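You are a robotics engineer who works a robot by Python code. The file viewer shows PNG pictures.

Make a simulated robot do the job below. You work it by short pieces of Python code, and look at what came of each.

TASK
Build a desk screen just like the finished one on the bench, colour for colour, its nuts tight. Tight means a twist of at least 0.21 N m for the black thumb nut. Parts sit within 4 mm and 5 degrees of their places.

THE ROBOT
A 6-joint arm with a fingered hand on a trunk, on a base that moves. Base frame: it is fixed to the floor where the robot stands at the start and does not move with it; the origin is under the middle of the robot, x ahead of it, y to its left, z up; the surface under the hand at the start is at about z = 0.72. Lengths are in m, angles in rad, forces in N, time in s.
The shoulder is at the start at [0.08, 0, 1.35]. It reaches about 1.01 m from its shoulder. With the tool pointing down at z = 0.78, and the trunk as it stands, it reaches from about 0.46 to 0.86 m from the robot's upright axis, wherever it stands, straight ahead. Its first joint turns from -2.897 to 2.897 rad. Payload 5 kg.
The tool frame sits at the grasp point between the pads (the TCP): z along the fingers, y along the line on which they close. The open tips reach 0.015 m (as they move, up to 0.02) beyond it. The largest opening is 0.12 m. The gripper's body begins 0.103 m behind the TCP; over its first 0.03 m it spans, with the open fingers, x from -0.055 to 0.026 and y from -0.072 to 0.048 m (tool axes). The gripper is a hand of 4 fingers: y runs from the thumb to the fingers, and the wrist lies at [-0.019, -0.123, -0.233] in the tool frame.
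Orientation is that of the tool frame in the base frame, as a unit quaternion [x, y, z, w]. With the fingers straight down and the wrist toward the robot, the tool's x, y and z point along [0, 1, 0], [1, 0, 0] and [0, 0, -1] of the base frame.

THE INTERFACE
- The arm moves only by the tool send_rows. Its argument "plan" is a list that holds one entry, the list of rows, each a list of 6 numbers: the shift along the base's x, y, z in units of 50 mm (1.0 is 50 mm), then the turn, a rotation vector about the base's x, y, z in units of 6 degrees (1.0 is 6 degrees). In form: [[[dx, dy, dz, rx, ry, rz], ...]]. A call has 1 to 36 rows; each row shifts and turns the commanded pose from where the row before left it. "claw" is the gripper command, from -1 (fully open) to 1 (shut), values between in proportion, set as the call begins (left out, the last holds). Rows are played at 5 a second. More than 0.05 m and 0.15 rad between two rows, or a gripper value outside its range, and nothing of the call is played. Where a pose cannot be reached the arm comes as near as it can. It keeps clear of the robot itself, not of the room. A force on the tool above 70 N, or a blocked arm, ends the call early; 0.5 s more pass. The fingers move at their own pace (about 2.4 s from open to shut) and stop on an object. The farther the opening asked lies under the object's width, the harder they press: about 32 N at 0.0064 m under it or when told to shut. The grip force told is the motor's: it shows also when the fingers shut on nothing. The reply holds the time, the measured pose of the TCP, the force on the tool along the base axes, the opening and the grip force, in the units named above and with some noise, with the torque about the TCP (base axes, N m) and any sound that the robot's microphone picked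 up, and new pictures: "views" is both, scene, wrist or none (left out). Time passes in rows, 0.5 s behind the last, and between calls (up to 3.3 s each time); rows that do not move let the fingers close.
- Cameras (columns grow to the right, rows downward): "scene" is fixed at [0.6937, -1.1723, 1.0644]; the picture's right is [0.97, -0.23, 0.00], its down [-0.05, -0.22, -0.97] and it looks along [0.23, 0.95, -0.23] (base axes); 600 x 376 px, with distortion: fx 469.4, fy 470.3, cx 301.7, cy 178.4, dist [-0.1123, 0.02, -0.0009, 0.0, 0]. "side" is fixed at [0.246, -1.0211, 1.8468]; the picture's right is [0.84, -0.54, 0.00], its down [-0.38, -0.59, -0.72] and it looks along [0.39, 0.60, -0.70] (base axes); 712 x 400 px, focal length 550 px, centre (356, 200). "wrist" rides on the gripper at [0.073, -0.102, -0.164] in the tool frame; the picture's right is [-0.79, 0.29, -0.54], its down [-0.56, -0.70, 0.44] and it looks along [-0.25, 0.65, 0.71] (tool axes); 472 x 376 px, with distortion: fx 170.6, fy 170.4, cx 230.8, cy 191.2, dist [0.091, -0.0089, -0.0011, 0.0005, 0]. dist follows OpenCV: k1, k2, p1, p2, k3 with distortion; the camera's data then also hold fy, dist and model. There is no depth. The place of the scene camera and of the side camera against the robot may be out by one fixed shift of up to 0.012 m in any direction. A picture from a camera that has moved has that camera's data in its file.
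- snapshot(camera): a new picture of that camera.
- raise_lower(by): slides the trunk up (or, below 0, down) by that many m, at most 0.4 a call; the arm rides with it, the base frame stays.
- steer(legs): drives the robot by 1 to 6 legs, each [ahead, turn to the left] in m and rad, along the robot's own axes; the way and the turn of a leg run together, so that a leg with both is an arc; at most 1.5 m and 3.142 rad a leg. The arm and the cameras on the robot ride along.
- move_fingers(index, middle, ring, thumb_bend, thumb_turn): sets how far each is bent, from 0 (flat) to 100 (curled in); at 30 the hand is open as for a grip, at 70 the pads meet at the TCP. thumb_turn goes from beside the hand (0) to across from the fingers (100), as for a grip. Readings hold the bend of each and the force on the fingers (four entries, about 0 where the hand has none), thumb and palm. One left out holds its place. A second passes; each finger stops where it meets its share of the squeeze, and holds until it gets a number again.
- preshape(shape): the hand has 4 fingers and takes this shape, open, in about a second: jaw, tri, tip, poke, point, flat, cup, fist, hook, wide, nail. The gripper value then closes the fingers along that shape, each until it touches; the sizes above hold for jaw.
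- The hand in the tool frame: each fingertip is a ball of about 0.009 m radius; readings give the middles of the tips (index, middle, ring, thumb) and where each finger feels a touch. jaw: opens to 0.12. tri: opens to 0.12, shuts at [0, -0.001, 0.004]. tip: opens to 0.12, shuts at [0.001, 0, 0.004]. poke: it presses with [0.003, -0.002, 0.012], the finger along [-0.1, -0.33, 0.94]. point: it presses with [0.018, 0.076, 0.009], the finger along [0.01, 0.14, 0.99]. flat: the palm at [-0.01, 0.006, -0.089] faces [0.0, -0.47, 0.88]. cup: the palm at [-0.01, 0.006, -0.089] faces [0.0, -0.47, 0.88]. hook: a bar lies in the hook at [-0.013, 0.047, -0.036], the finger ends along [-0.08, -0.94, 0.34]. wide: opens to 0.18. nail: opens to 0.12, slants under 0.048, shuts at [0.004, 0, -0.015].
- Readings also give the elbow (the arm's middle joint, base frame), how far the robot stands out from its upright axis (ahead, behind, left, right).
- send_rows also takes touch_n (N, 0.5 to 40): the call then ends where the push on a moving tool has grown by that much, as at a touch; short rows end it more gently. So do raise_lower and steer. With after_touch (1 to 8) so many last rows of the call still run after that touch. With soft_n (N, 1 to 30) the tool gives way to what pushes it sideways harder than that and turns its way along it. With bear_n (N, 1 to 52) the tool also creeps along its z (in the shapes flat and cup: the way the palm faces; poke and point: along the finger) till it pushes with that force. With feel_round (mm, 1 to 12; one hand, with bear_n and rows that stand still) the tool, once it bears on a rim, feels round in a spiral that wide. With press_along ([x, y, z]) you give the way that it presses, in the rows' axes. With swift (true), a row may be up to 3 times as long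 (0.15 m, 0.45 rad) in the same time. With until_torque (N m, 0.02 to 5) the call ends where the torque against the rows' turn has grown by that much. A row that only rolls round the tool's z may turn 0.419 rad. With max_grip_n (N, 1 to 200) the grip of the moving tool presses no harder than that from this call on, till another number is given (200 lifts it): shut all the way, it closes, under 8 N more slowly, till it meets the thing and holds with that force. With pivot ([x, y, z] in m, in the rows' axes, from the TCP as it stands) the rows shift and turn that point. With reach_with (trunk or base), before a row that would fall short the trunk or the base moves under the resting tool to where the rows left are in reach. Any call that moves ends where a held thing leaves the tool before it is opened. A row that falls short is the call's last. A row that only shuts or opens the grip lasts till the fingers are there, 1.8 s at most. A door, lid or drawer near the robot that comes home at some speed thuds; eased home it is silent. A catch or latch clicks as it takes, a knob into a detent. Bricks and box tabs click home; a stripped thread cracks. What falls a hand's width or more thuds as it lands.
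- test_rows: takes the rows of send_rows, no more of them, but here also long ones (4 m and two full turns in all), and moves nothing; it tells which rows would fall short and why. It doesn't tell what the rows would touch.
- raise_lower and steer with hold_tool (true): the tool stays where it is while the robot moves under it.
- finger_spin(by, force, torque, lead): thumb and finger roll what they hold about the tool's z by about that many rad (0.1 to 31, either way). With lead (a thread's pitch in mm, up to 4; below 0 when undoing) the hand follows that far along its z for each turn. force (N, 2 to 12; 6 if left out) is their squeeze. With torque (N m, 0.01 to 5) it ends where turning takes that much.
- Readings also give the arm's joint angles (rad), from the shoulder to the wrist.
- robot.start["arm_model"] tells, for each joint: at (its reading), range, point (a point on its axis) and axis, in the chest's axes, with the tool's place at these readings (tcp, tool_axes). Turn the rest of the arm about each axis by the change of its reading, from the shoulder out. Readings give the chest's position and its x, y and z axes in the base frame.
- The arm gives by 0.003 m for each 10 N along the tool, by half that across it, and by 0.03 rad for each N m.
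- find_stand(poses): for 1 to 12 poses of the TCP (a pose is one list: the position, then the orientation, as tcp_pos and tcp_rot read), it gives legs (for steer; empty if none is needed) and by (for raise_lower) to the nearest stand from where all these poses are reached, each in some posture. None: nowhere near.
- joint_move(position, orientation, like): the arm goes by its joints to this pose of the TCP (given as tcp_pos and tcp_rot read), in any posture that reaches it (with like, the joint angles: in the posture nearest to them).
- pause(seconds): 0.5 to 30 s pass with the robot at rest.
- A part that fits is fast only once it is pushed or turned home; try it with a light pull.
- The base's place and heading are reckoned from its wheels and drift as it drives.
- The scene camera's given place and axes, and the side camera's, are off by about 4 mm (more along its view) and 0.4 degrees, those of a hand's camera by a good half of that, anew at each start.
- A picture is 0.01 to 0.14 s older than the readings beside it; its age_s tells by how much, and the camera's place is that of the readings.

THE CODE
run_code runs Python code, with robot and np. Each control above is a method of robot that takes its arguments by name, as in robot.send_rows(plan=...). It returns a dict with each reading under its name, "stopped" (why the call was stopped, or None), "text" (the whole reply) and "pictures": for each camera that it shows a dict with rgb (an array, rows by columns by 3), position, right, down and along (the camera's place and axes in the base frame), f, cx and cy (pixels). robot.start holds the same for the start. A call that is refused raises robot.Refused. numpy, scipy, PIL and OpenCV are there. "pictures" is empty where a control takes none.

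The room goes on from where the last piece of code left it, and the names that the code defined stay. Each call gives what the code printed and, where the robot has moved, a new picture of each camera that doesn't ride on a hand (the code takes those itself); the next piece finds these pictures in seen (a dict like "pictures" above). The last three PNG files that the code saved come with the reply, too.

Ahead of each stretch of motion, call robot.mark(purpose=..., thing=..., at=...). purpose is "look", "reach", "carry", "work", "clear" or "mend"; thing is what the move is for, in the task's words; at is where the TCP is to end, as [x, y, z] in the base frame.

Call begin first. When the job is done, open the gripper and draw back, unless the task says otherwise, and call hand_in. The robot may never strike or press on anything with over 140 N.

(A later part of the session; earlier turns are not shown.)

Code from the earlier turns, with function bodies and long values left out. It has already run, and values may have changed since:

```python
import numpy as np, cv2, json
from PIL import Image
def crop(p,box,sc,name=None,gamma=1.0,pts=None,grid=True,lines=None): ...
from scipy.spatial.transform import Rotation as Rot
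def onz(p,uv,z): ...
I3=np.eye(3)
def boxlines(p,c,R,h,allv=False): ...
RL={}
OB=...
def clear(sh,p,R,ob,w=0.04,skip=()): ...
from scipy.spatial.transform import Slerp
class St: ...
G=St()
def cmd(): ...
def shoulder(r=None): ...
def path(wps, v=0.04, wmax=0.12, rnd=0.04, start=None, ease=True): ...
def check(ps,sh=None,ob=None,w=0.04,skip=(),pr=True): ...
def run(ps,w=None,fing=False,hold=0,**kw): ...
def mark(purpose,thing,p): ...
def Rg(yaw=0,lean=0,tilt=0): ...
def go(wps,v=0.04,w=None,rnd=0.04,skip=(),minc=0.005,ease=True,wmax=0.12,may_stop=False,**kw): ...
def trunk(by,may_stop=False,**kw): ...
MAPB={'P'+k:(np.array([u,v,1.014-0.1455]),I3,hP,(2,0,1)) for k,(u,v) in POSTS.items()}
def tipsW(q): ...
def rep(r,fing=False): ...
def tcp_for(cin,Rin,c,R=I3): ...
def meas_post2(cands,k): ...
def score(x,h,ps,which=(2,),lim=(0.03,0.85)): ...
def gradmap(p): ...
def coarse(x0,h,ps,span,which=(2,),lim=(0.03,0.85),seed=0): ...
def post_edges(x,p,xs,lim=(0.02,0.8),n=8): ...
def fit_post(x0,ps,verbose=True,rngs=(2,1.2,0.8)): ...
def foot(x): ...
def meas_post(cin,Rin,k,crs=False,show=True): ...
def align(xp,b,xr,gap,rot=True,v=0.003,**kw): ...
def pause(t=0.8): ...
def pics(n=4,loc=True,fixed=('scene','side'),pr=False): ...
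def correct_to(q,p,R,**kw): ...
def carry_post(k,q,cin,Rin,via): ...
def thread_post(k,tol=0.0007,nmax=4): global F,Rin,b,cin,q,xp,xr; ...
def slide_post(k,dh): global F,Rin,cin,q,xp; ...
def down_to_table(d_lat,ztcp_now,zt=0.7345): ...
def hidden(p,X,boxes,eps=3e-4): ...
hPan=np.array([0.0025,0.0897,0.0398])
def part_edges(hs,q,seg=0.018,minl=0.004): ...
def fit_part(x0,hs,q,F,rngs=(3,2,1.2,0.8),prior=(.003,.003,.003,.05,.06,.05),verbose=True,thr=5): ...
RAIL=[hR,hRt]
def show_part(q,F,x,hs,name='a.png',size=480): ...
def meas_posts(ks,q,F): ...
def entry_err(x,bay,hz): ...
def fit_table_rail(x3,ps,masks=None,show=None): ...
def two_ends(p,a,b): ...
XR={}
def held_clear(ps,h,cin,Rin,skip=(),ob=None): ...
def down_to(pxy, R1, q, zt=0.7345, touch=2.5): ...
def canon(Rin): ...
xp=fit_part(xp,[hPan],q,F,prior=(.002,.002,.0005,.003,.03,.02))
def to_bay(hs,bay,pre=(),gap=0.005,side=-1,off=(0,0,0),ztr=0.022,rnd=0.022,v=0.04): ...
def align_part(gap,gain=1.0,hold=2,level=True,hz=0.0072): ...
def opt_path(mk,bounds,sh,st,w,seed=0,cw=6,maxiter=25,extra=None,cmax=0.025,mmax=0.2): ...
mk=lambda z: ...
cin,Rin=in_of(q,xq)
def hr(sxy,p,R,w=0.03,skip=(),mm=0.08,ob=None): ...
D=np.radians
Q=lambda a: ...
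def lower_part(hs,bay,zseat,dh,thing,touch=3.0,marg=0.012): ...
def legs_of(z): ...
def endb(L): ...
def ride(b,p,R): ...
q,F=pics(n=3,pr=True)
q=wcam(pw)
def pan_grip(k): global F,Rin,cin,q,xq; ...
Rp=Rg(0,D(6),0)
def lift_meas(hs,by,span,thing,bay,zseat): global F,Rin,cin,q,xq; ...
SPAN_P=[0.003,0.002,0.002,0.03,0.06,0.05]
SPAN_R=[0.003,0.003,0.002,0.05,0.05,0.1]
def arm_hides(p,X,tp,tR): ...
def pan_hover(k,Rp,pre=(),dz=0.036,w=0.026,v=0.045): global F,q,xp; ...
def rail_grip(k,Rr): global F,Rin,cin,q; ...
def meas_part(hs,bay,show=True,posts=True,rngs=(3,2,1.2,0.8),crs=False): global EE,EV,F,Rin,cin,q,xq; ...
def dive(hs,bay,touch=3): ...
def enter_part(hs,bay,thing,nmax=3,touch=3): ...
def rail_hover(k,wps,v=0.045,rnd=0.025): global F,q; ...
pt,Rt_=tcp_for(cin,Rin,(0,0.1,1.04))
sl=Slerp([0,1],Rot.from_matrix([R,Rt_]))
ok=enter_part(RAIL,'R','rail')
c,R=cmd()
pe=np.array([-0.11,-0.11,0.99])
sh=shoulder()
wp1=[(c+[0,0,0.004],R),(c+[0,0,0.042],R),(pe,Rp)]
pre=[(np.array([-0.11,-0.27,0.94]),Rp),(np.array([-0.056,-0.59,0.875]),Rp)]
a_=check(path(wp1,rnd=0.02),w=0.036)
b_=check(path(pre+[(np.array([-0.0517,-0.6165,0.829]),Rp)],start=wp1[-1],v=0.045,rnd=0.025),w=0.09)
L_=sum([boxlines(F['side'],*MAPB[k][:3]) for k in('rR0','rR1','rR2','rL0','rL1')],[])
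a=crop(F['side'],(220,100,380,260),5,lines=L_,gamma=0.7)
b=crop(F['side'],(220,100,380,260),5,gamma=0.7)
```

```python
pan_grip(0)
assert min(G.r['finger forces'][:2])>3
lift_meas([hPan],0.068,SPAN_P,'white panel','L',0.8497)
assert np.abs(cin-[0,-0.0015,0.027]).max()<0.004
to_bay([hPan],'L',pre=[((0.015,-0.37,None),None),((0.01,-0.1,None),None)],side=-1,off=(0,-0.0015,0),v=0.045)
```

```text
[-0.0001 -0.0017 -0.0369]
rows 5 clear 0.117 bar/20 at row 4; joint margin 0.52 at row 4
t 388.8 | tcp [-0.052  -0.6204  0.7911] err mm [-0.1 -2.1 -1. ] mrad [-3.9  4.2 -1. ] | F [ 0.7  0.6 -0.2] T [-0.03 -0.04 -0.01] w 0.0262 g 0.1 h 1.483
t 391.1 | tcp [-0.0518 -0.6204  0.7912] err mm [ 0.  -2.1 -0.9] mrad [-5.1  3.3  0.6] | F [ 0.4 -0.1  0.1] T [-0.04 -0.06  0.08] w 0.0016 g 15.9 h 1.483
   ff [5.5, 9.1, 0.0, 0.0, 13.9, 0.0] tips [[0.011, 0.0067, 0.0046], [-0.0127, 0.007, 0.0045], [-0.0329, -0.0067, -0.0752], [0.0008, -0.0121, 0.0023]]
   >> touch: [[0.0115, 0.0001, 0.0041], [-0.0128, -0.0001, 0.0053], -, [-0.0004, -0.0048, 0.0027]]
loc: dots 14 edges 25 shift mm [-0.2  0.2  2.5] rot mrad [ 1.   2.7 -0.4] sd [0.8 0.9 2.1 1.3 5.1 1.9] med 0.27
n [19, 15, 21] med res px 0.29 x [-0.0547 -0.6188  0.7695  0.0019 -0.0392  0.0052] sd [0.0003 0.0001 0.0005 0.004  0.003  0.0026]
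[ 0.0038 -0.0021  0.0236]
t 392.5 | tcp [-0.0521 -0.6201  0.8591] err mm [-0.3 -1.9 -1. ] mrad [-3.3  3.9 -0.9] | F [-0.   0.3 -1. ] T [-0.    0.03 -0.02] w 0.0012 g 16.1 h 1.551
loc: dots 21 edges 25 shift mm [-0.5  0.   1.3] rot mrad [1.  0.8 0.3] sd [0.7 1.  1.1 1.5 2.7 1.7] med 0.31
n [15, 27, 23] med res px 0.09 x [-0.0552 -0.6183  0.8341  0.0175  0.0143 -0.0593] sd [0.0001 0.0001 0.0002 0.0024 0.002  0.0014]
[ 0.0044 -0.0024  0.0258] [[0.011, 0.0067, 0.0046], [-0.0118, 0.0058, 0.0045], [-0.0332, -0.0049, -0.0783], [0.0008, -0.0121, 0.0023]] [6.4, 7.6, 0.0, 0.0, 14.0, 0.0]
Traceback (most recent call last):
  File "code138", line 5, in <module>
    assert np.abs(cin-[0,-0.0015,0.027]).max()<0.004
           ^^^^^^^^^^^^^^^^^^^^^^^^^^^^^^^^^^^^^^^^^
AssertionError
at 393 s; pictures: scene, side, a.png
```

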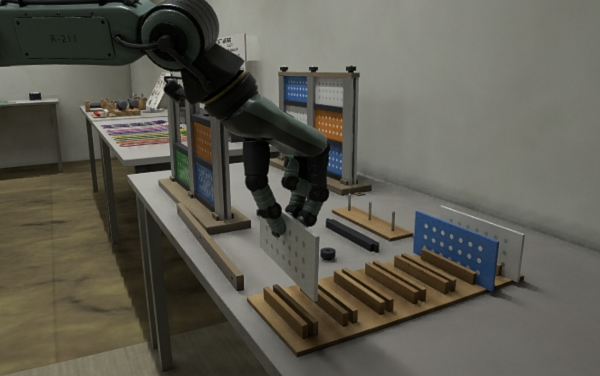

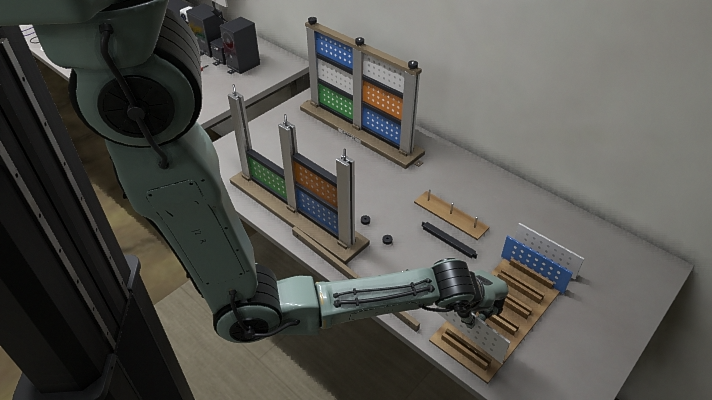

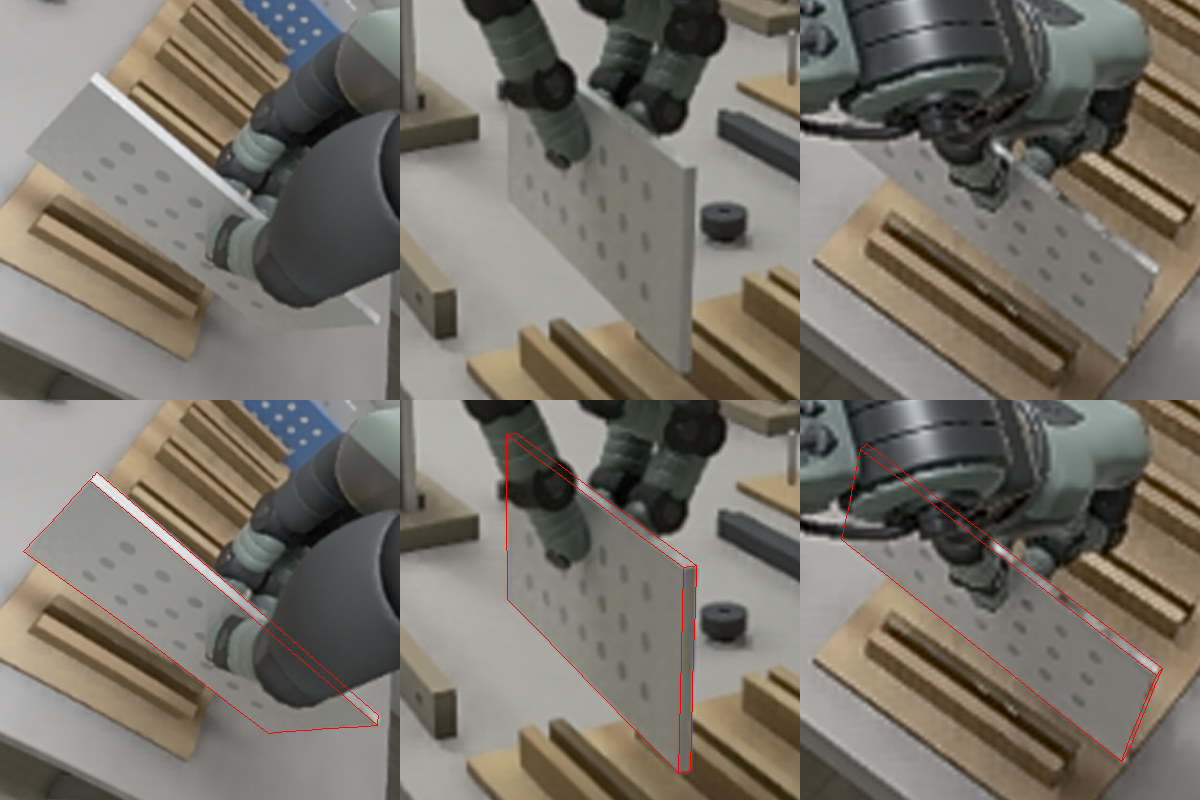

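```python
to_bay([hPan],'L',pre=[((0.015,-0.37,None),None),((0.01,-0.1,None),None)],side=-1,off=(0,-0.0015,0),v=0.045)
```

```text
held (0.0141, 'rodM', 19) [[0.004, 0.054, 1.147], [0.002, 0.09, 1.139], [0.002, 0.096, 1.113], [0.002, 0.098, 1.1]]
rows 22 clear 0.080 rodM/26 at row 21; joint margin 0.26 at row 13
t 397.4 | tcp [0.0028 0.0979 1.0982] err mm [ 0.5  0.4 -1.3] mrad [-1.7  4.4 -5.7] | F [-0.4  0.1 -0.9] T [0.02 0.01 0.  ] w 0.0012 g 15.2 h 1.551
   ff [6.1, 7.7, 0.0, 0.0, 13.8, 0.0] tips [[0.011, 0.0067, 0.0046], [-0.0118, 0.0058, 0.0045], [-0.0332, -0.0049, -0.0783], [0.0008, -0.0121, 0.0023]]
   >> touch: [[0.0119, 0.0014, 0.0039], [-0.0111, -0.0004, 0.0049], -, [-0.0015, -0.0048, 0.0026]]
n [15, 22, 25] med res px 0.16 x [ 0.0013  0.0993  1.0717  0.0061  0.0253 -0.0073] sd [0.0002 0.0001 0.0003 0.0039 0.0032 0.0024]
ends (du,gap) mm [[1.5, 3.9], [-1.1, 2.8]] dv -0.3 rot mrad [ 6. 25. -7.] in hand [ 0.0046 -0.0023  0.0267] posts {'L': [-0.6, -0.1, 4.2], 'M': [0.9, -0.2, 9.1]}
at 397 s; pictures: scene, side, a.png
```

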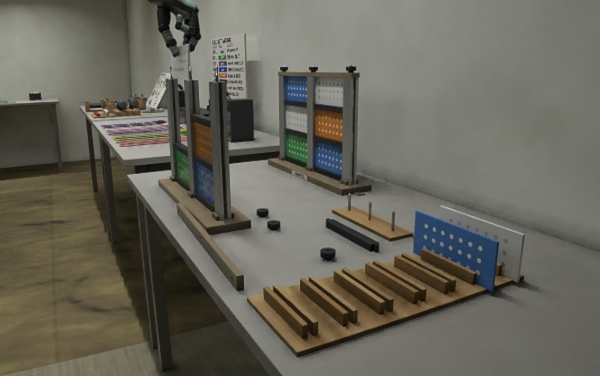

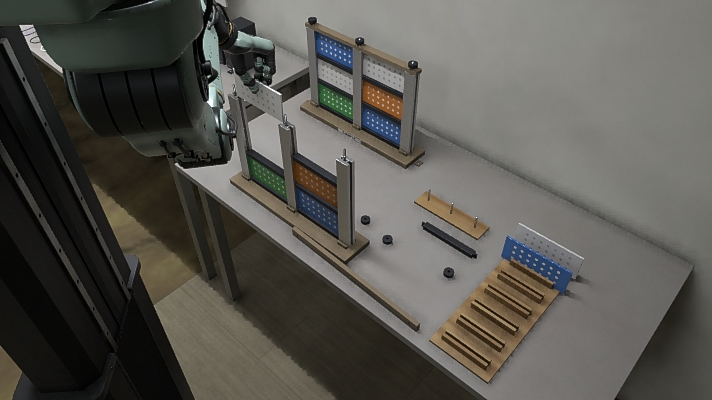

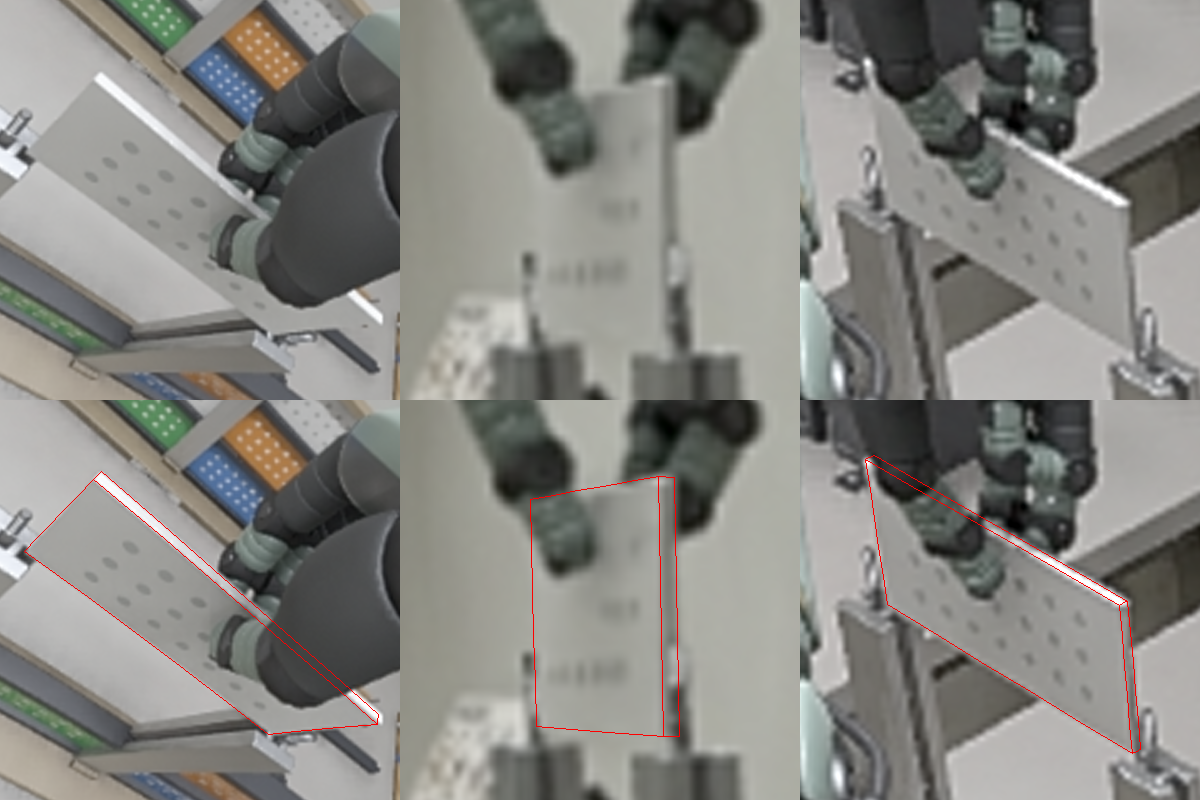

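```python
ok=enter_part([hPan],'L','white panel'); print(ok)
if ok: lower_part([hPan],'L',0.8497,0.148,'white panel')
```

```text
rows 2 clear 0.080 rodM/26 at row 0; joint margin 0.42 at row 0
t 398.4 | tcp [0.0001 0.0974 1.0985] err mm [-0.2 -0.5 -0.8] mrad [-0.2  2.4 -4.6] | F [-0.4 -0.3 -0.6] T [ 0.04  0.02 -0.05] w 0.0012 g 15.5 h 1.551
n [15, 24, 28] med res px 0.14 x [-0.0005  0.099   1.0718  0.0005 -0.0005  0.0019] sd [0.0001 0.0001 0.0002 0.0027 0.003  0.0018]
ends (du,gap) mm [[-0.1, 3.4], [-1.1, 3.3]] dv -0.9 rot mrad [ 0. -1.  2.] in hand [ 0.0046 -0.0022  0.0267] posts {'L': [-0.6, -0.1, 4.2], 'M': [0.9, -0.2, 9.1]}
t 399.9 | tcp [0.0017 0.0987 1.0917] err mm [ 0.8  0.2 -0.2] mrad [ 2.6  1.1 -9.3] | F [ 0.   0.  -0.6] T [ 0.02 -0.02 -0.  ] w 0.0012 g 16.5 h 1.551
n [15, 21, 28] med res px 0.14 x [-0.0007  0.0999  1.0663  0.0035 -0.0006  0.0064] sd [0.0002 0.0002 0.0002 0.0035 0.0031 0.0021]
ends (du,gap) mm [[-0.7, -1.8], [-0.9, -2.4]] dv 0.2 rot mrad [ 4. -1.  6.] in hand [ 0.0047 -0.0023  0.0265] posts {'L': [-0.6, -0.1, 4.2], 'M': [0.9, -0.2, 9.1]}
True
clear 0.033509679256533365 margin 0.3946974604356692 arm part 0.016811699736733392
rows 3 clear 0.066 rodM/26 at row 2; joint margin 0.40 at row 2
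t 400.9 | tcp [0.0005 0.0981 1.0745] err mm [-0.9 -0.3 -0.5] mrad [ 1.7  4.1 -1.5] | F [ 0.  -0.7 -1.3] T [-0.02 -0.   -0.01] w 0.0012 g 16.4 h 1.551
t 403.4 | tcp [0.0006 0.0983 0.9279] err mm [-0.8 -0.1  0.9] mrad [-0.4  0.9 -1.2] | F [ 0.1 -0.   0.6] T [ 0.02 -0.02  0.01] w 0.0012 g 16.2 h 1.404
n [11, 14, 12] med res px 0.05 x [-0.0015  0.1006  0.903  -0.0243  0.0014 -0.0091] sd [0.0003 0.003  0.0004 0.0096 0.0025 0.0077]
ends (du,gap) mm [[-0.2, -167.5], [-3.1, -163.3]] dv -0.2 rot mrad [-24.   1.  -9.] in hand [ 0.0046 -0.003   0.0251] posts {'L': [-0.6, -0.1, 4.2], 'M': [0.9, -0.2, 9.1]}
t 405.1 | tcp [0.0029 0.0991 0.9165] err mm [0. 0. 0.] mrad [0. 0. 0.] | F [ 0.2 -0.1  0.1] T [-0.01 -0.01 -0.01] w 0.0012 g 15.6 h 1.404
   ff [6.6, 7.8, 0.1, 0.0, 14.4, 0.0] tips [[0.011, 0.0067, 0.0046], [-0.0118, 0.0058, 0.0045], [-0.0332, -0.0049, -0.0783], [0.0008, -0.0121, 0.0023]]
   >> touch: [[0.0127, 0.0013, 0.0048], [-0.0114, 0.0, 0.0044], -, [-0.0011, -0.0042, 0.0032]]
   >> stopped in row 6: the force on the tool changed by as much as was asked; the commanded pose now lies on the row's line, as far along as the tool got
n [10, 13, 12] med res px 0.08 x [0.0017 0.1007 0.8888 0.0078 0.0095 0.0084] sd [0.0004 0.003  0.0005 0.012  0.0029 0.0091]
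ends (du,gap) mm [[1.1, -178.9], [1.3, -180.3]] dv 1.1 rot mrad [8. 9. 8.] in hand [ 0.0048 -0.0016  0.0276] posts {'L': [-0.6, -0.1, 4.2], 'M': [0.9, -0.2, 9.1]}
bottom 0.848988216615782 seat 0.8497
at 405 s; pictures: scene, side, a.png
```

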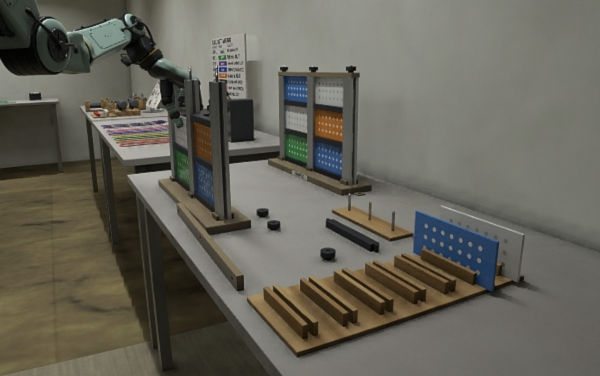

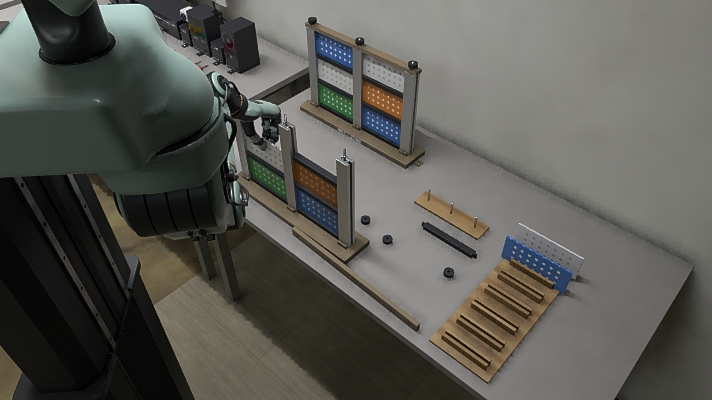

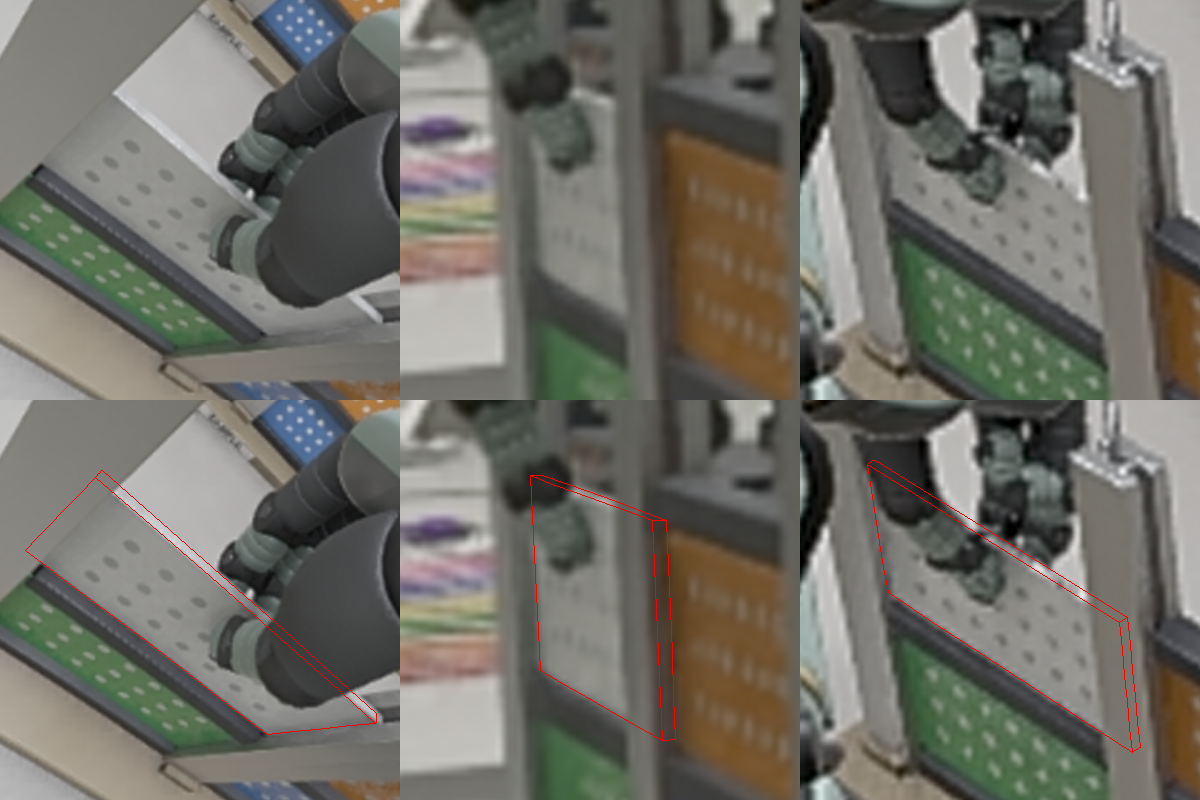

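```python
MAPB['pL1']=(np.array([0,0.1,0.8893]),I3,hPan,()); OB['panL']=((0,0.1,0.833),(0.003,0.09,0.096))
print([onz(F['side'],uv,0.726) for uv in((429,200),(451,213),(475,227))])
OB['pins']=((0.31,-0.33,0.745),(0.028,0.11,0.028))
c,R=cmd(); sh=shoulder(); pe=np.array([-0.11,0.095,0.96]); Rr=Rg(RL['far'][2],D(3),-0.03); pg=np.r_[RL['far'][:2],0.735]
wp1=[(c+[0,0,0.004],R),(c+[0,0,0.04],R),(pe,Rp)]
wp2=[(np.array([-0.11,-0.27,0.91]),Rr),(np.array([-0.03,-0.36,0.87]),Rr),(np.array([0.19,-0.39,0.795]),Rr),(pg+[0,0,0.025],Rr)]
a_=check(path(wp1,rnd=0.02),w=0.026); b_=check(path(wp2,start=wp1[-1],v=0.045,rnd=0.025),w=0.08); print(clear(sh,pe,Rp,OB,0.12),clear(sh,pg,Rr,OB,0.036))
assert min(a_[0],b_[0])>0.012 and min(a_[1],b_[1])>0.05
mark('clear','white panel',pe)
run([],w=0.026,hold=2)
go(wp1,rnd=0.02)
mark('reach','rail',pg)
rep(robot.preshape(shape='tip'))
rail_hover('far',wp2)
```

```text
[array([ 0.2908, -0.26  ,  0.726 ]), array([ 0.2902, -0.3386,  0.726 ]), array([ 0.2902, -0.4197,  0.726 ])]
rows 6 clear 0.033 pM/26 at row 2; joint margin 0.25 at row 5
rows 19 clear 0.011 pins/20 at row 18; joint margin 0.24 at row 1
(np.float64(0.03376717297963715), np.float64(0.2519685203256028), 'pM/26') (np.float64(0.018120562901727463), np.float64(0.24710260682209328), 'pins/19')
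Traceback (most recent call last):
  File "code141", line 9, in <module>
    assert min(a_[0],b_[0])>0.012 and min(a_[1],b_[1])>0.05
           ^^^^^^^^^^^^^^^^^^^^^^^^^^^^^^^^^^^^^^^^^^^^^^^^
AssertionError
at 405 s; pictures: none, as the robot has not moved
```

```python
OB['pins']=((0.29,-0.34,0.745),(0.004,0.085,0.022)); OB['pinb']=((0.29,-0.34,0.722),(0.028,0.11,0.005))
b_=check(path(wp2,start=wp1[-1],v=0.045,rnd=0.025),w=0.08); print(clear(sh,pg,Rr,OB,0.036))
assert min(a_[0],b_[0])>0.012 and min(a_[1],b_[1])>0.05
mark('clear','white panel',pe)
run([],w=0.026,hold=2)
go(wp1,rnd=0.02)
mark('reach','rail',pg)
rep(robot.preshape(shape='tip'))
rail_hover('far',wp2)
```

```text
rows 19 clear 0.017 pins/20 at row 18; joint margin 0.24 at row 1
(np.float64(0.021563995209424074), np.float64(0.24710260682209328), 'pinb/20')
t 406.7 | tcp [0.003  0.0992 0.9161] err mm [ 0.1  0.1 -0.4] mrad [-0.2  0.4  0.4] | F [-0.1 -0.3  0.7] T [ 0.02  0.01 -0.04] w 0.0275 g 0.2 h 1.404
rows 6 clear 0.033 pM/26 at row 2; joint margin 0.25 at row 5
t 408.4 | tcp [-0.1115  0.0937  0.9597] err mm [-1.5 -1.3 -0.3] mrad [-1.   3.9 -1.1] | F [-0.4 -0.5  0.5] T [-0.01 -0.02 -0.04] w 0.0275 g 0.1 h 1.404
t 409.3 | tcp [-0.1106  0.0921  0.9597] err mm [-0.6 -2.9 -0.3] mrad [-2.   4.4 -0.9] | F [-0.4  0.1 -0. ] T [0. 0. 0.] w 0.1158 g 0.0 h 1.404
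rows 19 clear 0.033 pM/25 at row 1; joint margin 0.24 at row 1
t 413.7 | tcp [ 0.2019 -0.3927  0.758 ] err mm [-0.3 -2.5 -2. ] mrad [-1.2  7.1 -1.1] | F [ 0.5 -0.4 -0.5] T [-0.01 -0.02 -0.03] w 0.0342 g 0.2 h 1.404
   ff [0.0, 0.0, 0.0, 0.0, 0.1, 0.0] tips [[0.0001, 0.0272, 0.0045], [-0.0118, -0.004, -0.0559], [-0.033, -0.0085, -0.066], [0.0003, -0.0279, 0.0028]]
loc: dots 1 edges 5 shift mm [-0.6 -0.1 -0.3] rot mrad [-0.4  0.5  0.3] sd [0.8 1.2 1.  2.4 2.9 1.9] med 0.07
n [22, 28, 24] med res px 0.13 x [ 0.2026 -0.391   0.7256  0.0002 -0.015   0.003 ] sd [0.0002 0.0001 0.0002 0.0024 0.0105 0.0022]
[ 0.2012 -0.3928  0.7577] [[ 0.2285 -0.3927  0.7539]
 [ 0.196  -0.4016  0.8141]
 [ 0.1914 -0.4223  0.8252]
 [ 0.1734 -0.3928  0.7543]]
at 414 s; pictures: scene, side, a.png
```

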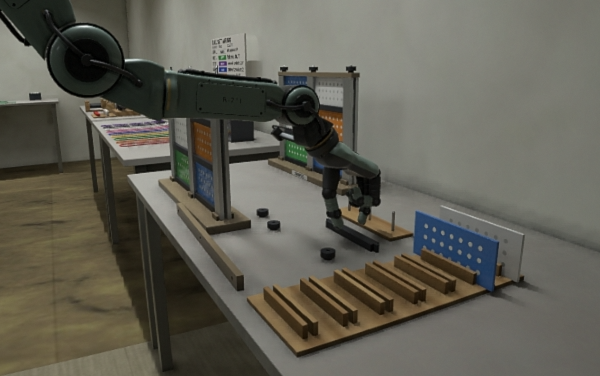

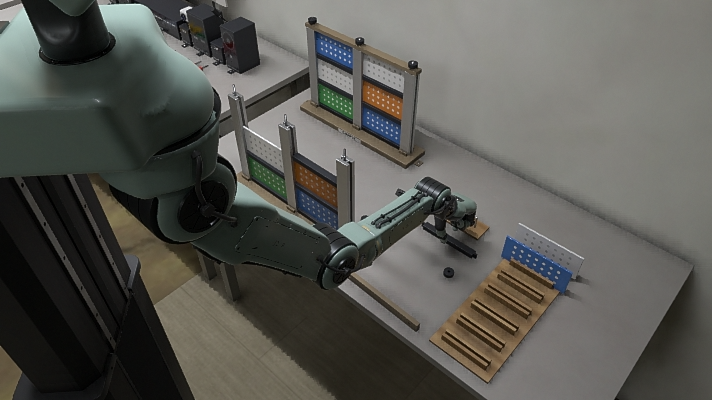

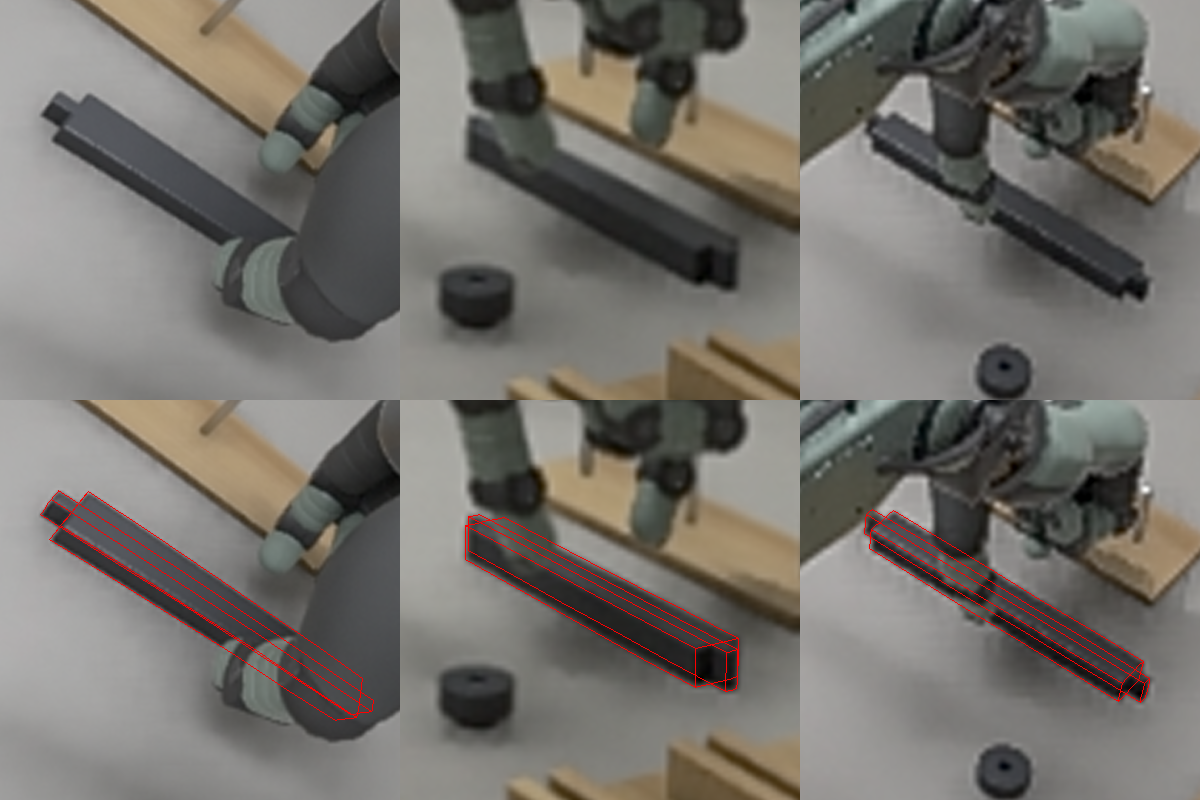

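```python
rail_grip('far',Rg(XR['far'][5],D(3),-0.03))
lift_meas(RAIL,0.147,SPAN_R,'rail','L',0.9295)
assert np.abs(cin-[0,0,0.0095]).max()<0.005
to_bay(RAIL,'L',pre=[((0.09,-0.27,None),None)],side=-1,off=(0.001,-0.0005,0),v=0.045)
```

```text
t 416.2 | tcp [ 0.2032 -0.3875  0.7347] err mm [0. 0. 0.] mrad [0. 0. 0.] | F [-0.7  0.1  0.3] T [0.   0.05 0.02] w 0.0346 g 0.0 h 1.404
   ff [0.1, 0.0, 0.0, 0.0, 0.5, 0.1] tips [[0.0001, 0.0272, 0.0045], [-0.0118, -0.004, -0.0559], [-0.033, -0.0085, -0.066], [0.0003, -0.0279, 0.0028]]
   >> touch: [-, -, -, [0.0049, -0.0326, 0.0152]]
   >> stopped in row 10: the force on the tool changed by as much as was asked; the commanded pose now lies on the row's line, as far along as the tool got
n [20] med res px 0.08 x [ 0.2031 -0.3903  0.7245 -0.0001 -0.0154  0.0067] sd [0.0009 0.0001 0.0015 0.003  0.003  0.0036]
[-0.0022 -0.0004  0.0103] [ 0.2032 -0.3875  0.7347]
t 418.3 | tcp [ 0.2032 -0.3875  0.7342] err mm [ 0.1 -0.  -0.4] mrad [-0.  -0.6 -0.2] | F [-0.1  0.1  0.5] T [-0.04  0.05  0.01] w 0.0152 g 14.3 h 1.404
   ff [12.6, 0.1, 0.1, 0.0, 12.8, 0.0] tips [[0.0022, 0.0134, 0.0055], [-0.0107, -0.0042, -0.0662], [-0.0335, -0.007, -0.0754], [-0.0005, -0.0199, 0.0026]]
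   >> touch: [[0.0019, 0.0078, 0.0046], -, -, [0.0001, -0.012, 0.0035]]
n [20] med res px 0.06 x [ 0.2023 -0.39    0.7244 -0.0053 -0.017   0.0504] sd [0.0005 0.0001 0.0008 0.0121 0.0076 0.0078]
[-0.0019 -0.0013  0.01  ] [-3.0942 -0.0134  1.5182]
t 420.7 | tcp [ 0.2032 -0.3889  0.8812] err mm [ 0.1 -1.3 -0.5] mrad [ 2.2 -0.2 -0.1] | F [ 0.5  0.4 -0.5] T [ 0.01 -0.02 -0.  ] w 0.0152 g 12.8 h 1.549
loc: dots 22 edges 7 shift mm [0.1 1.  0.1] rot mrad [-2.  -1.6  1.3] sd [0.7 1.2 0.7 1.5 2.7 1.3] med 0.22
n [20, 25, 26] med res px 0.18 x [ 0.2022 -0.3904  0.8725  0.0107 -0.0225  0.0515] sd [0.0002 0.0001 0.0002 0.0026 0.0116 0.0032]
[-0.0018 -0.0018  0.0092] [[0.0022, 0.0134, 0.0055], [-0.0109, -0.0026, -0.0687], [-0.0326, -0.0047, -0.0786], [-0.0005, -0.0199, 0.0026]] [12.9, 0.1, 0.0, 0.1, 12.7, 0.1]
held (0.0141, 'rodM', 15) [[0.011, 0.062, 1.098], [0.004, 0.095, 1.089], [0.003, 0.101, 1.063], [0.003, 0.102, 1.05]]
rows 18 clear 0.054 pM/26 at row 17; joint margin 0.30 at row 0
t 424.7 | tcp [0.0023 0.1036 1.0505] err mm [-0.5  1.8  0.2] mrad [-7.4 -1.6  3. ] | F [ 0.7 -0.4 -0.7] T [-0.02 -0.    0.06] w 0.0129 g 14.2 h 1.549
   ff [12.3, 0.0, 0.1, 0.0, 12.3, 0.0] tips [[0.0022, 0.0134, 0.0055], [-0.0109, -0.0026, -0.0687], [-0.0326, -0.0047, -0.0786], [0.0, -0.0195, 0.0036]]
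   >> touch: [[0.0026, 0.0091, 0.0053], -, -, [0.0004, -0.0114, 0.0041]]
n [19, 11, 24] med res px 0.15 x [ 0.0016  0.1019  1.0416 -0.0101  0.0211 -0.0504] sd [0.0003 0.0002 0.0004 0.0059 0.0126 0.0037]
n [19, 11, 25] med res px 0.14 x [ 0.0016  0.1019  1.0416 -0.0116  0.0196 -0.0511] sd [0.0003 0.0002 0.0004 0.0058 0.0124 0.0037]
ends (du,gap) mm [[6.3, 4.3], [-3.6, 6.4]] dv 1.9 rot mrad [-12.  20. -51.] in hand [-0.0018 -0.0006  0.0105] posts {'L': [-0.7, 0.1, 12.9], 'M': [0.9, -0.4, 15.3]}
at 425 s; pictures: scene, side, a.png
```

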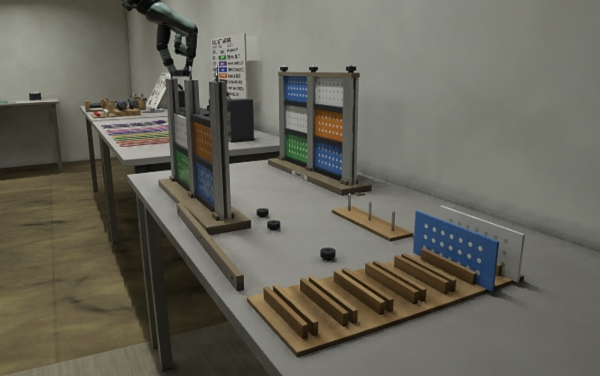

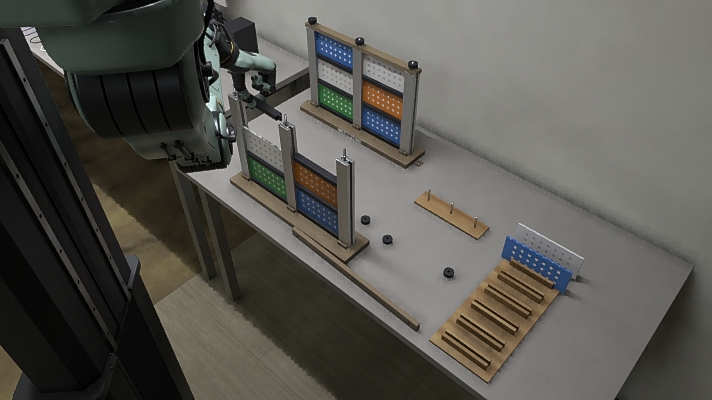

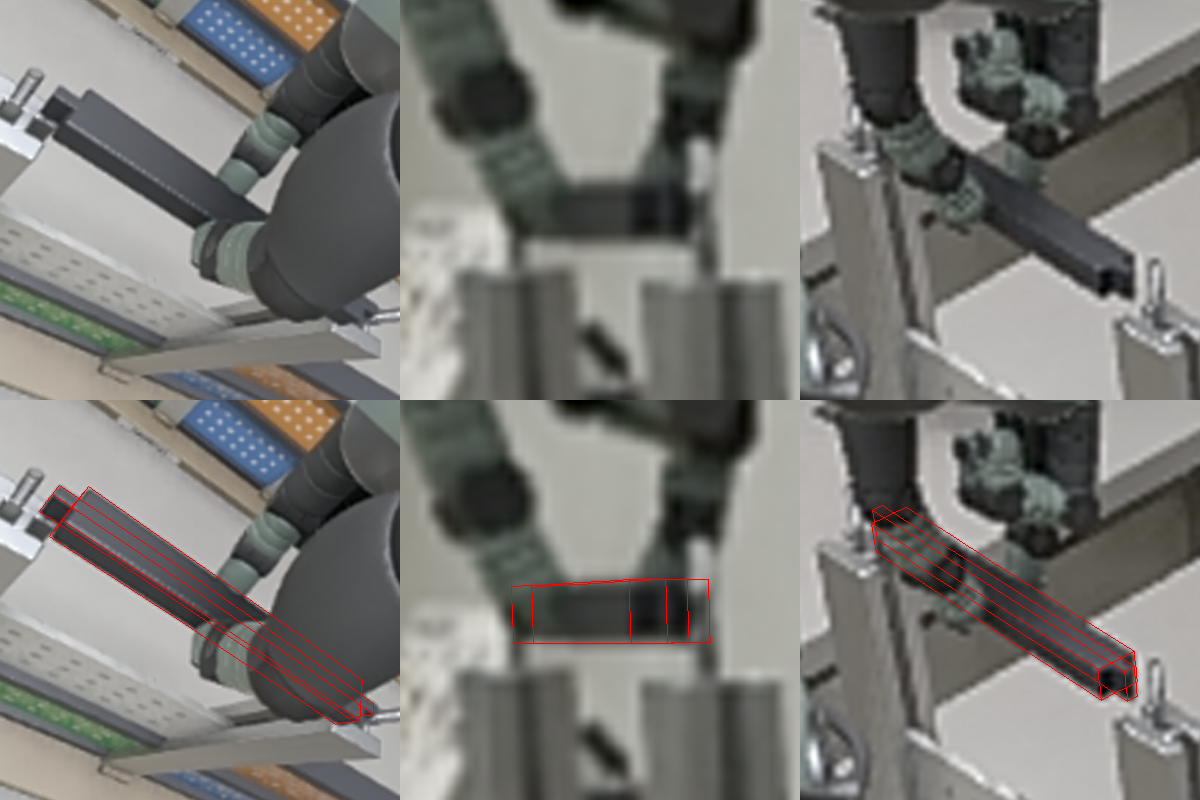

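```python
ok=enter_part(RAIL,'L','rail'); print(ok)
if ok: lower_part(RAIL,'L',0.9295,0.068,'rail')
```

```text
rows 4 clear 0.051 pM/26 at row 3; joint margin 0.37 at row 0
t 425.9 | tcp [0.0013 0.1007 1.0475] err mm [-0.1  0.9 -0. ] mrad [-0.1 -0.3  1.9] | F [-0.2  0.2 -0.3] T [0.   0.01 0.02] w 0.0145 g 14.2 h 1.549
n [19, 21, 22] med res px 0.16 x [-0.0003  0.0984  1.0382  0.007   0.0025  0.0123] sd [0.0002 0.0002 0.0003 0.0049 0.0112 0.0041]
ends (du,gap) mm [[-0.8, 2.6], [0.1, 1.4]] dv -1.4 rot mrad [ 7.  2. 12.] in hand [-0.0018 -0.0013  0.0098] posts {'L': [-0.7, 0.1, 12.9], 'M': [0.9, -0.4, 15.3]}
t 427.7 | tcp [0.0037 0.102  1.04  ] err mm [ 2.   1.  -0.9] mrad [-0.6 -1.1  6.4] | F [ 0.   0.4 -0.6] T [0.   0.01 0.01] w 0.0145 g 14.6 h 1.549
n [17, 18, 22] med res px 0.19 x [0.0004 0.0994 1.0318 0.0127 0.017  0.0074] sd [0.0002 0.0002 0.0003 0.0039 0.013  0.0034]
ends (du,gap) mm [[0.1, -3.3], [0.2, -5.5]] dv -0.3 rot mrad [13. 17.  7.] in hand [-0.0018 -0.0017  0.0099] posts {'L': [-0.7, 0.1, 12.9], 'M': [0.9, -0.4, 15.3]}
True
clear 0.03214354462921512 margin 0.3493667349482431 arm part 0.014650497543355078
rows 3 clear 0.042 pM/26 at row 2; joint margin 0.36 at row 2
t 428.6 | tcp [0.0017 0.0997 1.0252] err mm [ 0.1 -1.5 -1. ] mrad [-2.4 -4.6  7.2] | F [-0.2  0.3 -1. ] T [-0.02 -0.03  0.02] w 0.0145 g 14.2 h 1.549
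t 430.0 | tcp [0.003  0.1018 0.958 ] err mm [ 1.4  0.5 -0.2] mrad [-3.2 -4.9  5.6] | F [ 1.   0.6 -0.4] T [-0.   -0.01  0.01] w 0.0141 g 14.1 h 1.484
n [15, 7, 14] med res px 0.12 x [ 0.0004  0.0991  0.9486 -0.0041  0.0044  0.001 ] sd [0.0004 0.0001 0.0005 0.0104 0.0115 0.0079]
ends (du,gap) mm [[0.8, -87.9], [-0.2, -87.2]] dv -0.8 rot mrad [-4.  4.  1.] in hand [-0.0018 -0.0014  0.0097] posts {'L': [-0.7, 0.1, 12.9], 'M': [0.9, -0.4, 15.3]}
t 431.9 | tcp [0.0017 0.1013 0.9462] err mm [0. 0. 0.] mrad [0. 0. 0.] | F [1.6 0.2 0.3] T [-0.    0.02  0.01] w 0.0141 g 13.9 h 1.484
   ff [13.7, 0.1, 0.1, 0.1, 13.1, 0.0] tips [[0.0022, 0.0134, 0.0055], [-0.0109, -0.0026, -0.0687], [-0.0326, -0.0047, -0.0786], [-0.0001, -0.0187, 0.004]]
   >> touch: [[0.0019, 0.0079, 0.005], -, -, [0.0015, -0.0123, 0.0028]]
   >> stopped in row 7: the force on the tool changed by as much as was asked; the commanded pose now lies on the row's line, as far along as the tool got
n [16, 9, 13] med res px 0.09 x [ 0.0005  0.0994  0.9374 -0.0062  0.0026  0.0035] sd [0.0003 0.0001 0.0004 0.0075 0.0112 0.0058]
ends (du,gap) mm [[0.7, -99.3], [0.2, -98.2]] dv -0.5 rot mrad [-6.  3.  4.] in hand [-0.002  -0.0009  0.0103] posts {'L': [-0.7, 0.1, 12.9], 'M': [0.9, -0.4, 15.3]}
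bottom 0.9298467642301106 seat 0.9295
at 432 s; pictures: scene, side, a.png
```

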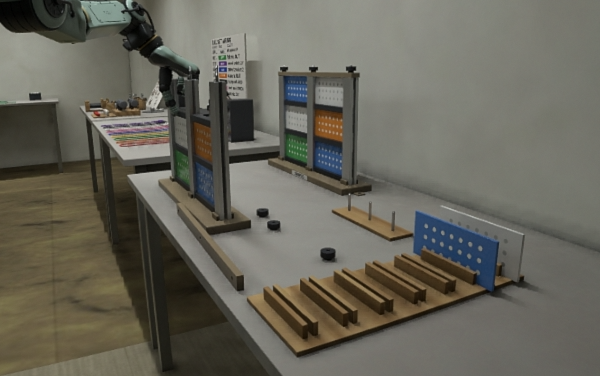

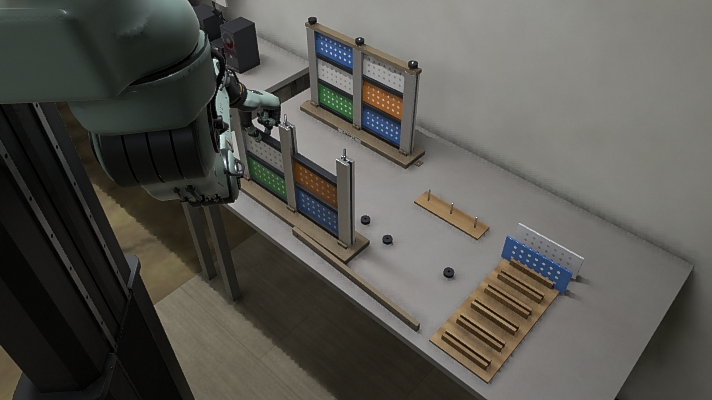

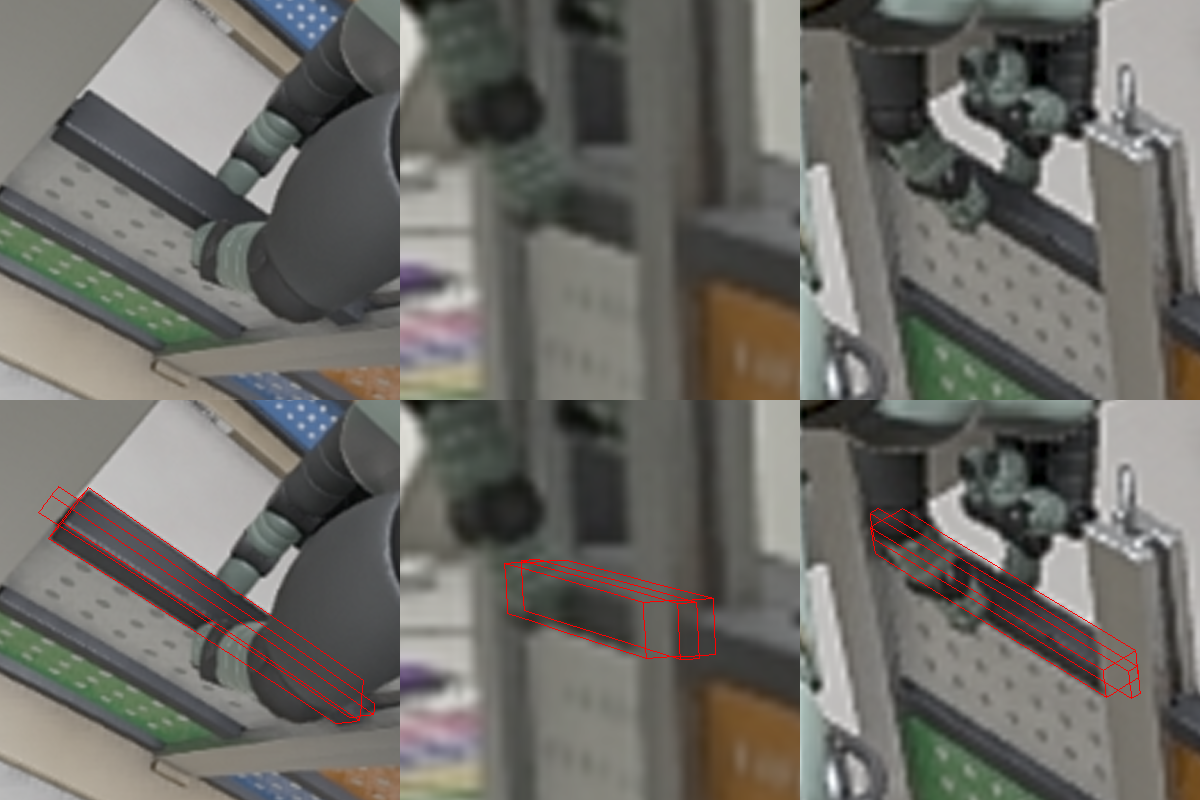

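```python
MAPB['rL2']=(np.array([0,0.1,0.9373]),I3,RAIL[0],()); OB['panL']=((0,0.1,0.841),(0.01,0.09,0.104))
sh=shoulder(); c,R=cmd()
for k in(5,6):
  for l in(6,10,14,18):
    print(k,l,[(h,round(float(clear(np.r_[sh[:2],h],np.r_[MAPB['pan%d'%k][0][:2],0.793],Rg(0,D(l),0),OB,0.026,skip=('pan%d'%k,))[1]),2)) for h in(1.2,1.24,1.28,1.32,1.36,1.4)])
```

```text
5 6 [(1.2, 0.35), (1.24, 0.32), (1.28, 0.29), (1.32, 0.23), (1.36, 0.16), (1.4, -1.0)]
5 10 [(1.2, 0.37), (1.24, 0.34), (1.28, 0.3), (1.32, 0.25), (1.36, 0.18), (1.4, -1.0)]
5 14 [(1.2, 0.38), (1.24, 0.35), (1.28, 0.31), (1.32, 0.26), (1.36, 0.2), (1.4, -1.0)]
5 18 [(1.2, 0.38), (1.24, 0.36), (1.28, 0.32), (1.32, 0.27), (1.36, 0.21), (1.4, 0.09)]
6 6 [(1.2, 0.17), (1.24, 0.1), (1.28, -1.0), (1.32, -1.0), (1.36, -1.0), (1.4, -1.0)]
6 10 [(1.2, 0.19), (1.24, 0.14), (1.28, -1.0), (1.32, -1.0), (1.36, -1.0), (1.4, -1.0)]
6 14 [(1.2, 0.21), (1.24, 0.16), (1.28, -1.0), (1.32, -1.0), (1.36, -1.0), (1.4, -1.0)]
6 18 [(1.2, 0.22), (1.24, 0.17), (1.28, 0.09), (1.32, -1.0), (1.36, -1.0), (1.4, -1.0)]
at 432 s; pictures: none, as the robot has not moved
```

```python
Rp=Rg(0,D(8),0); pe=np.array([0.012,0.085,1.085]); dh=0.154
wp1=[(c+[0,0,0.004],R),(c+[0,0,0.08],R),(pe,Rp)]
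ph=np.r_[MAPB['pan5'][0][:2]+[0,0.002],0.829+dh]
wp2=[(np.array([0.06,-0.08,1.10]),Rp),(np.array([0.12,-0.30,1.09]),Rp),(ph,Rp)]
a_=check(path(wp1,rnd=0.02),w=0.036); b_=check(path(wp2,start=wp1[-1],v=0.045),w=0.1); print(clear(sh,pe,Rp,OB,0.12),clear(sh-[0,0,dh],ph-[0,0,dh],Rp,OB,0.026))
assert min(a_[0],b_[0])>0.012 and min(a_[1],b_[1])>0.05
mark('clear','rail',pe)
run([],w=0.036,hold=2)
go(wp1,rnd=0.02)
mark('reach','blue panel',[0.2483,-0.6175,0.793])
rep(robot.preshape(shape='tri'))
def pan_look(k):
    global q,F,xp
    xp=np.r_[MAPB['pan%d'%k][0],0,0,0]
    q,F=pics(n=4,pr=True); MAPB.pop('pan%d'%k)
    xp=fit_part(xp,[hPan],q,F,prior=(.002,.002,.0005,.003,.03,.02)); show_part(q,F,xp,[hPan],size=400); print(tipsW(q))
go(wp2,v=0.045,w=0.026,max_grip_n=16)
trunk(-dh)
pan_look(5)
```

```text
rows 6 clear 0.041 pM/8 at row 0; joint margin 0.35 at row 5
rows 19 clear 0.051 rodM/17 at row 2; joint margin 0.28 at row 18
(np.float64(0.09644622573840579), np.float64(0.345599799752053), 'rodM/26') (np.float64(0.10236678608945449), np.float64(0.27946169501641566), 'pan5/14')
t 433.6 | tcp [0.0016 0.1013 0.946 ] err mm [-0.1  0.  -0.1] mrad [-0.1  0.2  0.9] | F [-0.1 -0.1  0.2] T [-0.01  0.01  0.  ] w 0.0365 g 0.1 h 1.484
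rows 6 clear 0.041 pM/8 at row 0; joint margin 0.35 at row 5
t 435.3 | tcp [0.0127 0.0852 1.0845] err mm [ 0.7  0.2 -0.5] mrad [ 5.6 -2.5 -3.5] | F [ 0.   0.5 -0.4] T [ 0.02 -0.03  0.02] w 0.0362 g 0.0 h 1.484
t 436.2 | tcp [0.013  0.0854 1.0844] err mm [ 1.   0.4 -0.6] mrad [ 4.9 -2.4 -3.3] | F [ 0.2 -0.7 -0.1] T [0.02 0.02 0.  ] w 0.1174 g 0.1 h 1.484
rows 19 clear 0.051 rodM/17 at row 1; joint margin 0.28 at row 18
t 440.4 | tcp [ 0.2464 -0.6171  0.9837] err mm [-1.9 -0.6  0.7] mrad [ 8.3  1.3 -0.5] | F [1.  0.  0.3] T [0.03 0.   0.  ] w 0.0265 g 0.1 h 1.483
t 442.8 | tcp [ 0.2452 -0.6161  0.8311] err mm [-3.1  0.3  2.1] mrad [ 3.3 -1.7 -2.3] | F [-0.8 -0.7  0.2] T [ 0.04  0.05 -0.01] w 0.0265 g 0.0 h 1.330
loc: dots 15 edges 7 shift mm [-0.2 -0.8 -0.7] rot mrad [ 0.2 -2.6  2.4] sd [0.8 0.7 0.8 2.6 3.7 2.8] med 0.24
n [22, 22, 24] med res px 0.14 x [ 0.2488 -0.6182  0.7658  0.0012 -0.008  -0.0033] sd [0.0002 0.0001 0.0002 0.0022 0.0032 0.0021]
[[ 0.2679 -0.6059  0.8243]
 [ 0.2676 -0.6291  0.8285]
 [ 0.2372 -0.64    0.8992]
 [ 0.2234 -0.6172  0.8264]]
at 443 s; pictures: scene, side, a.png
```

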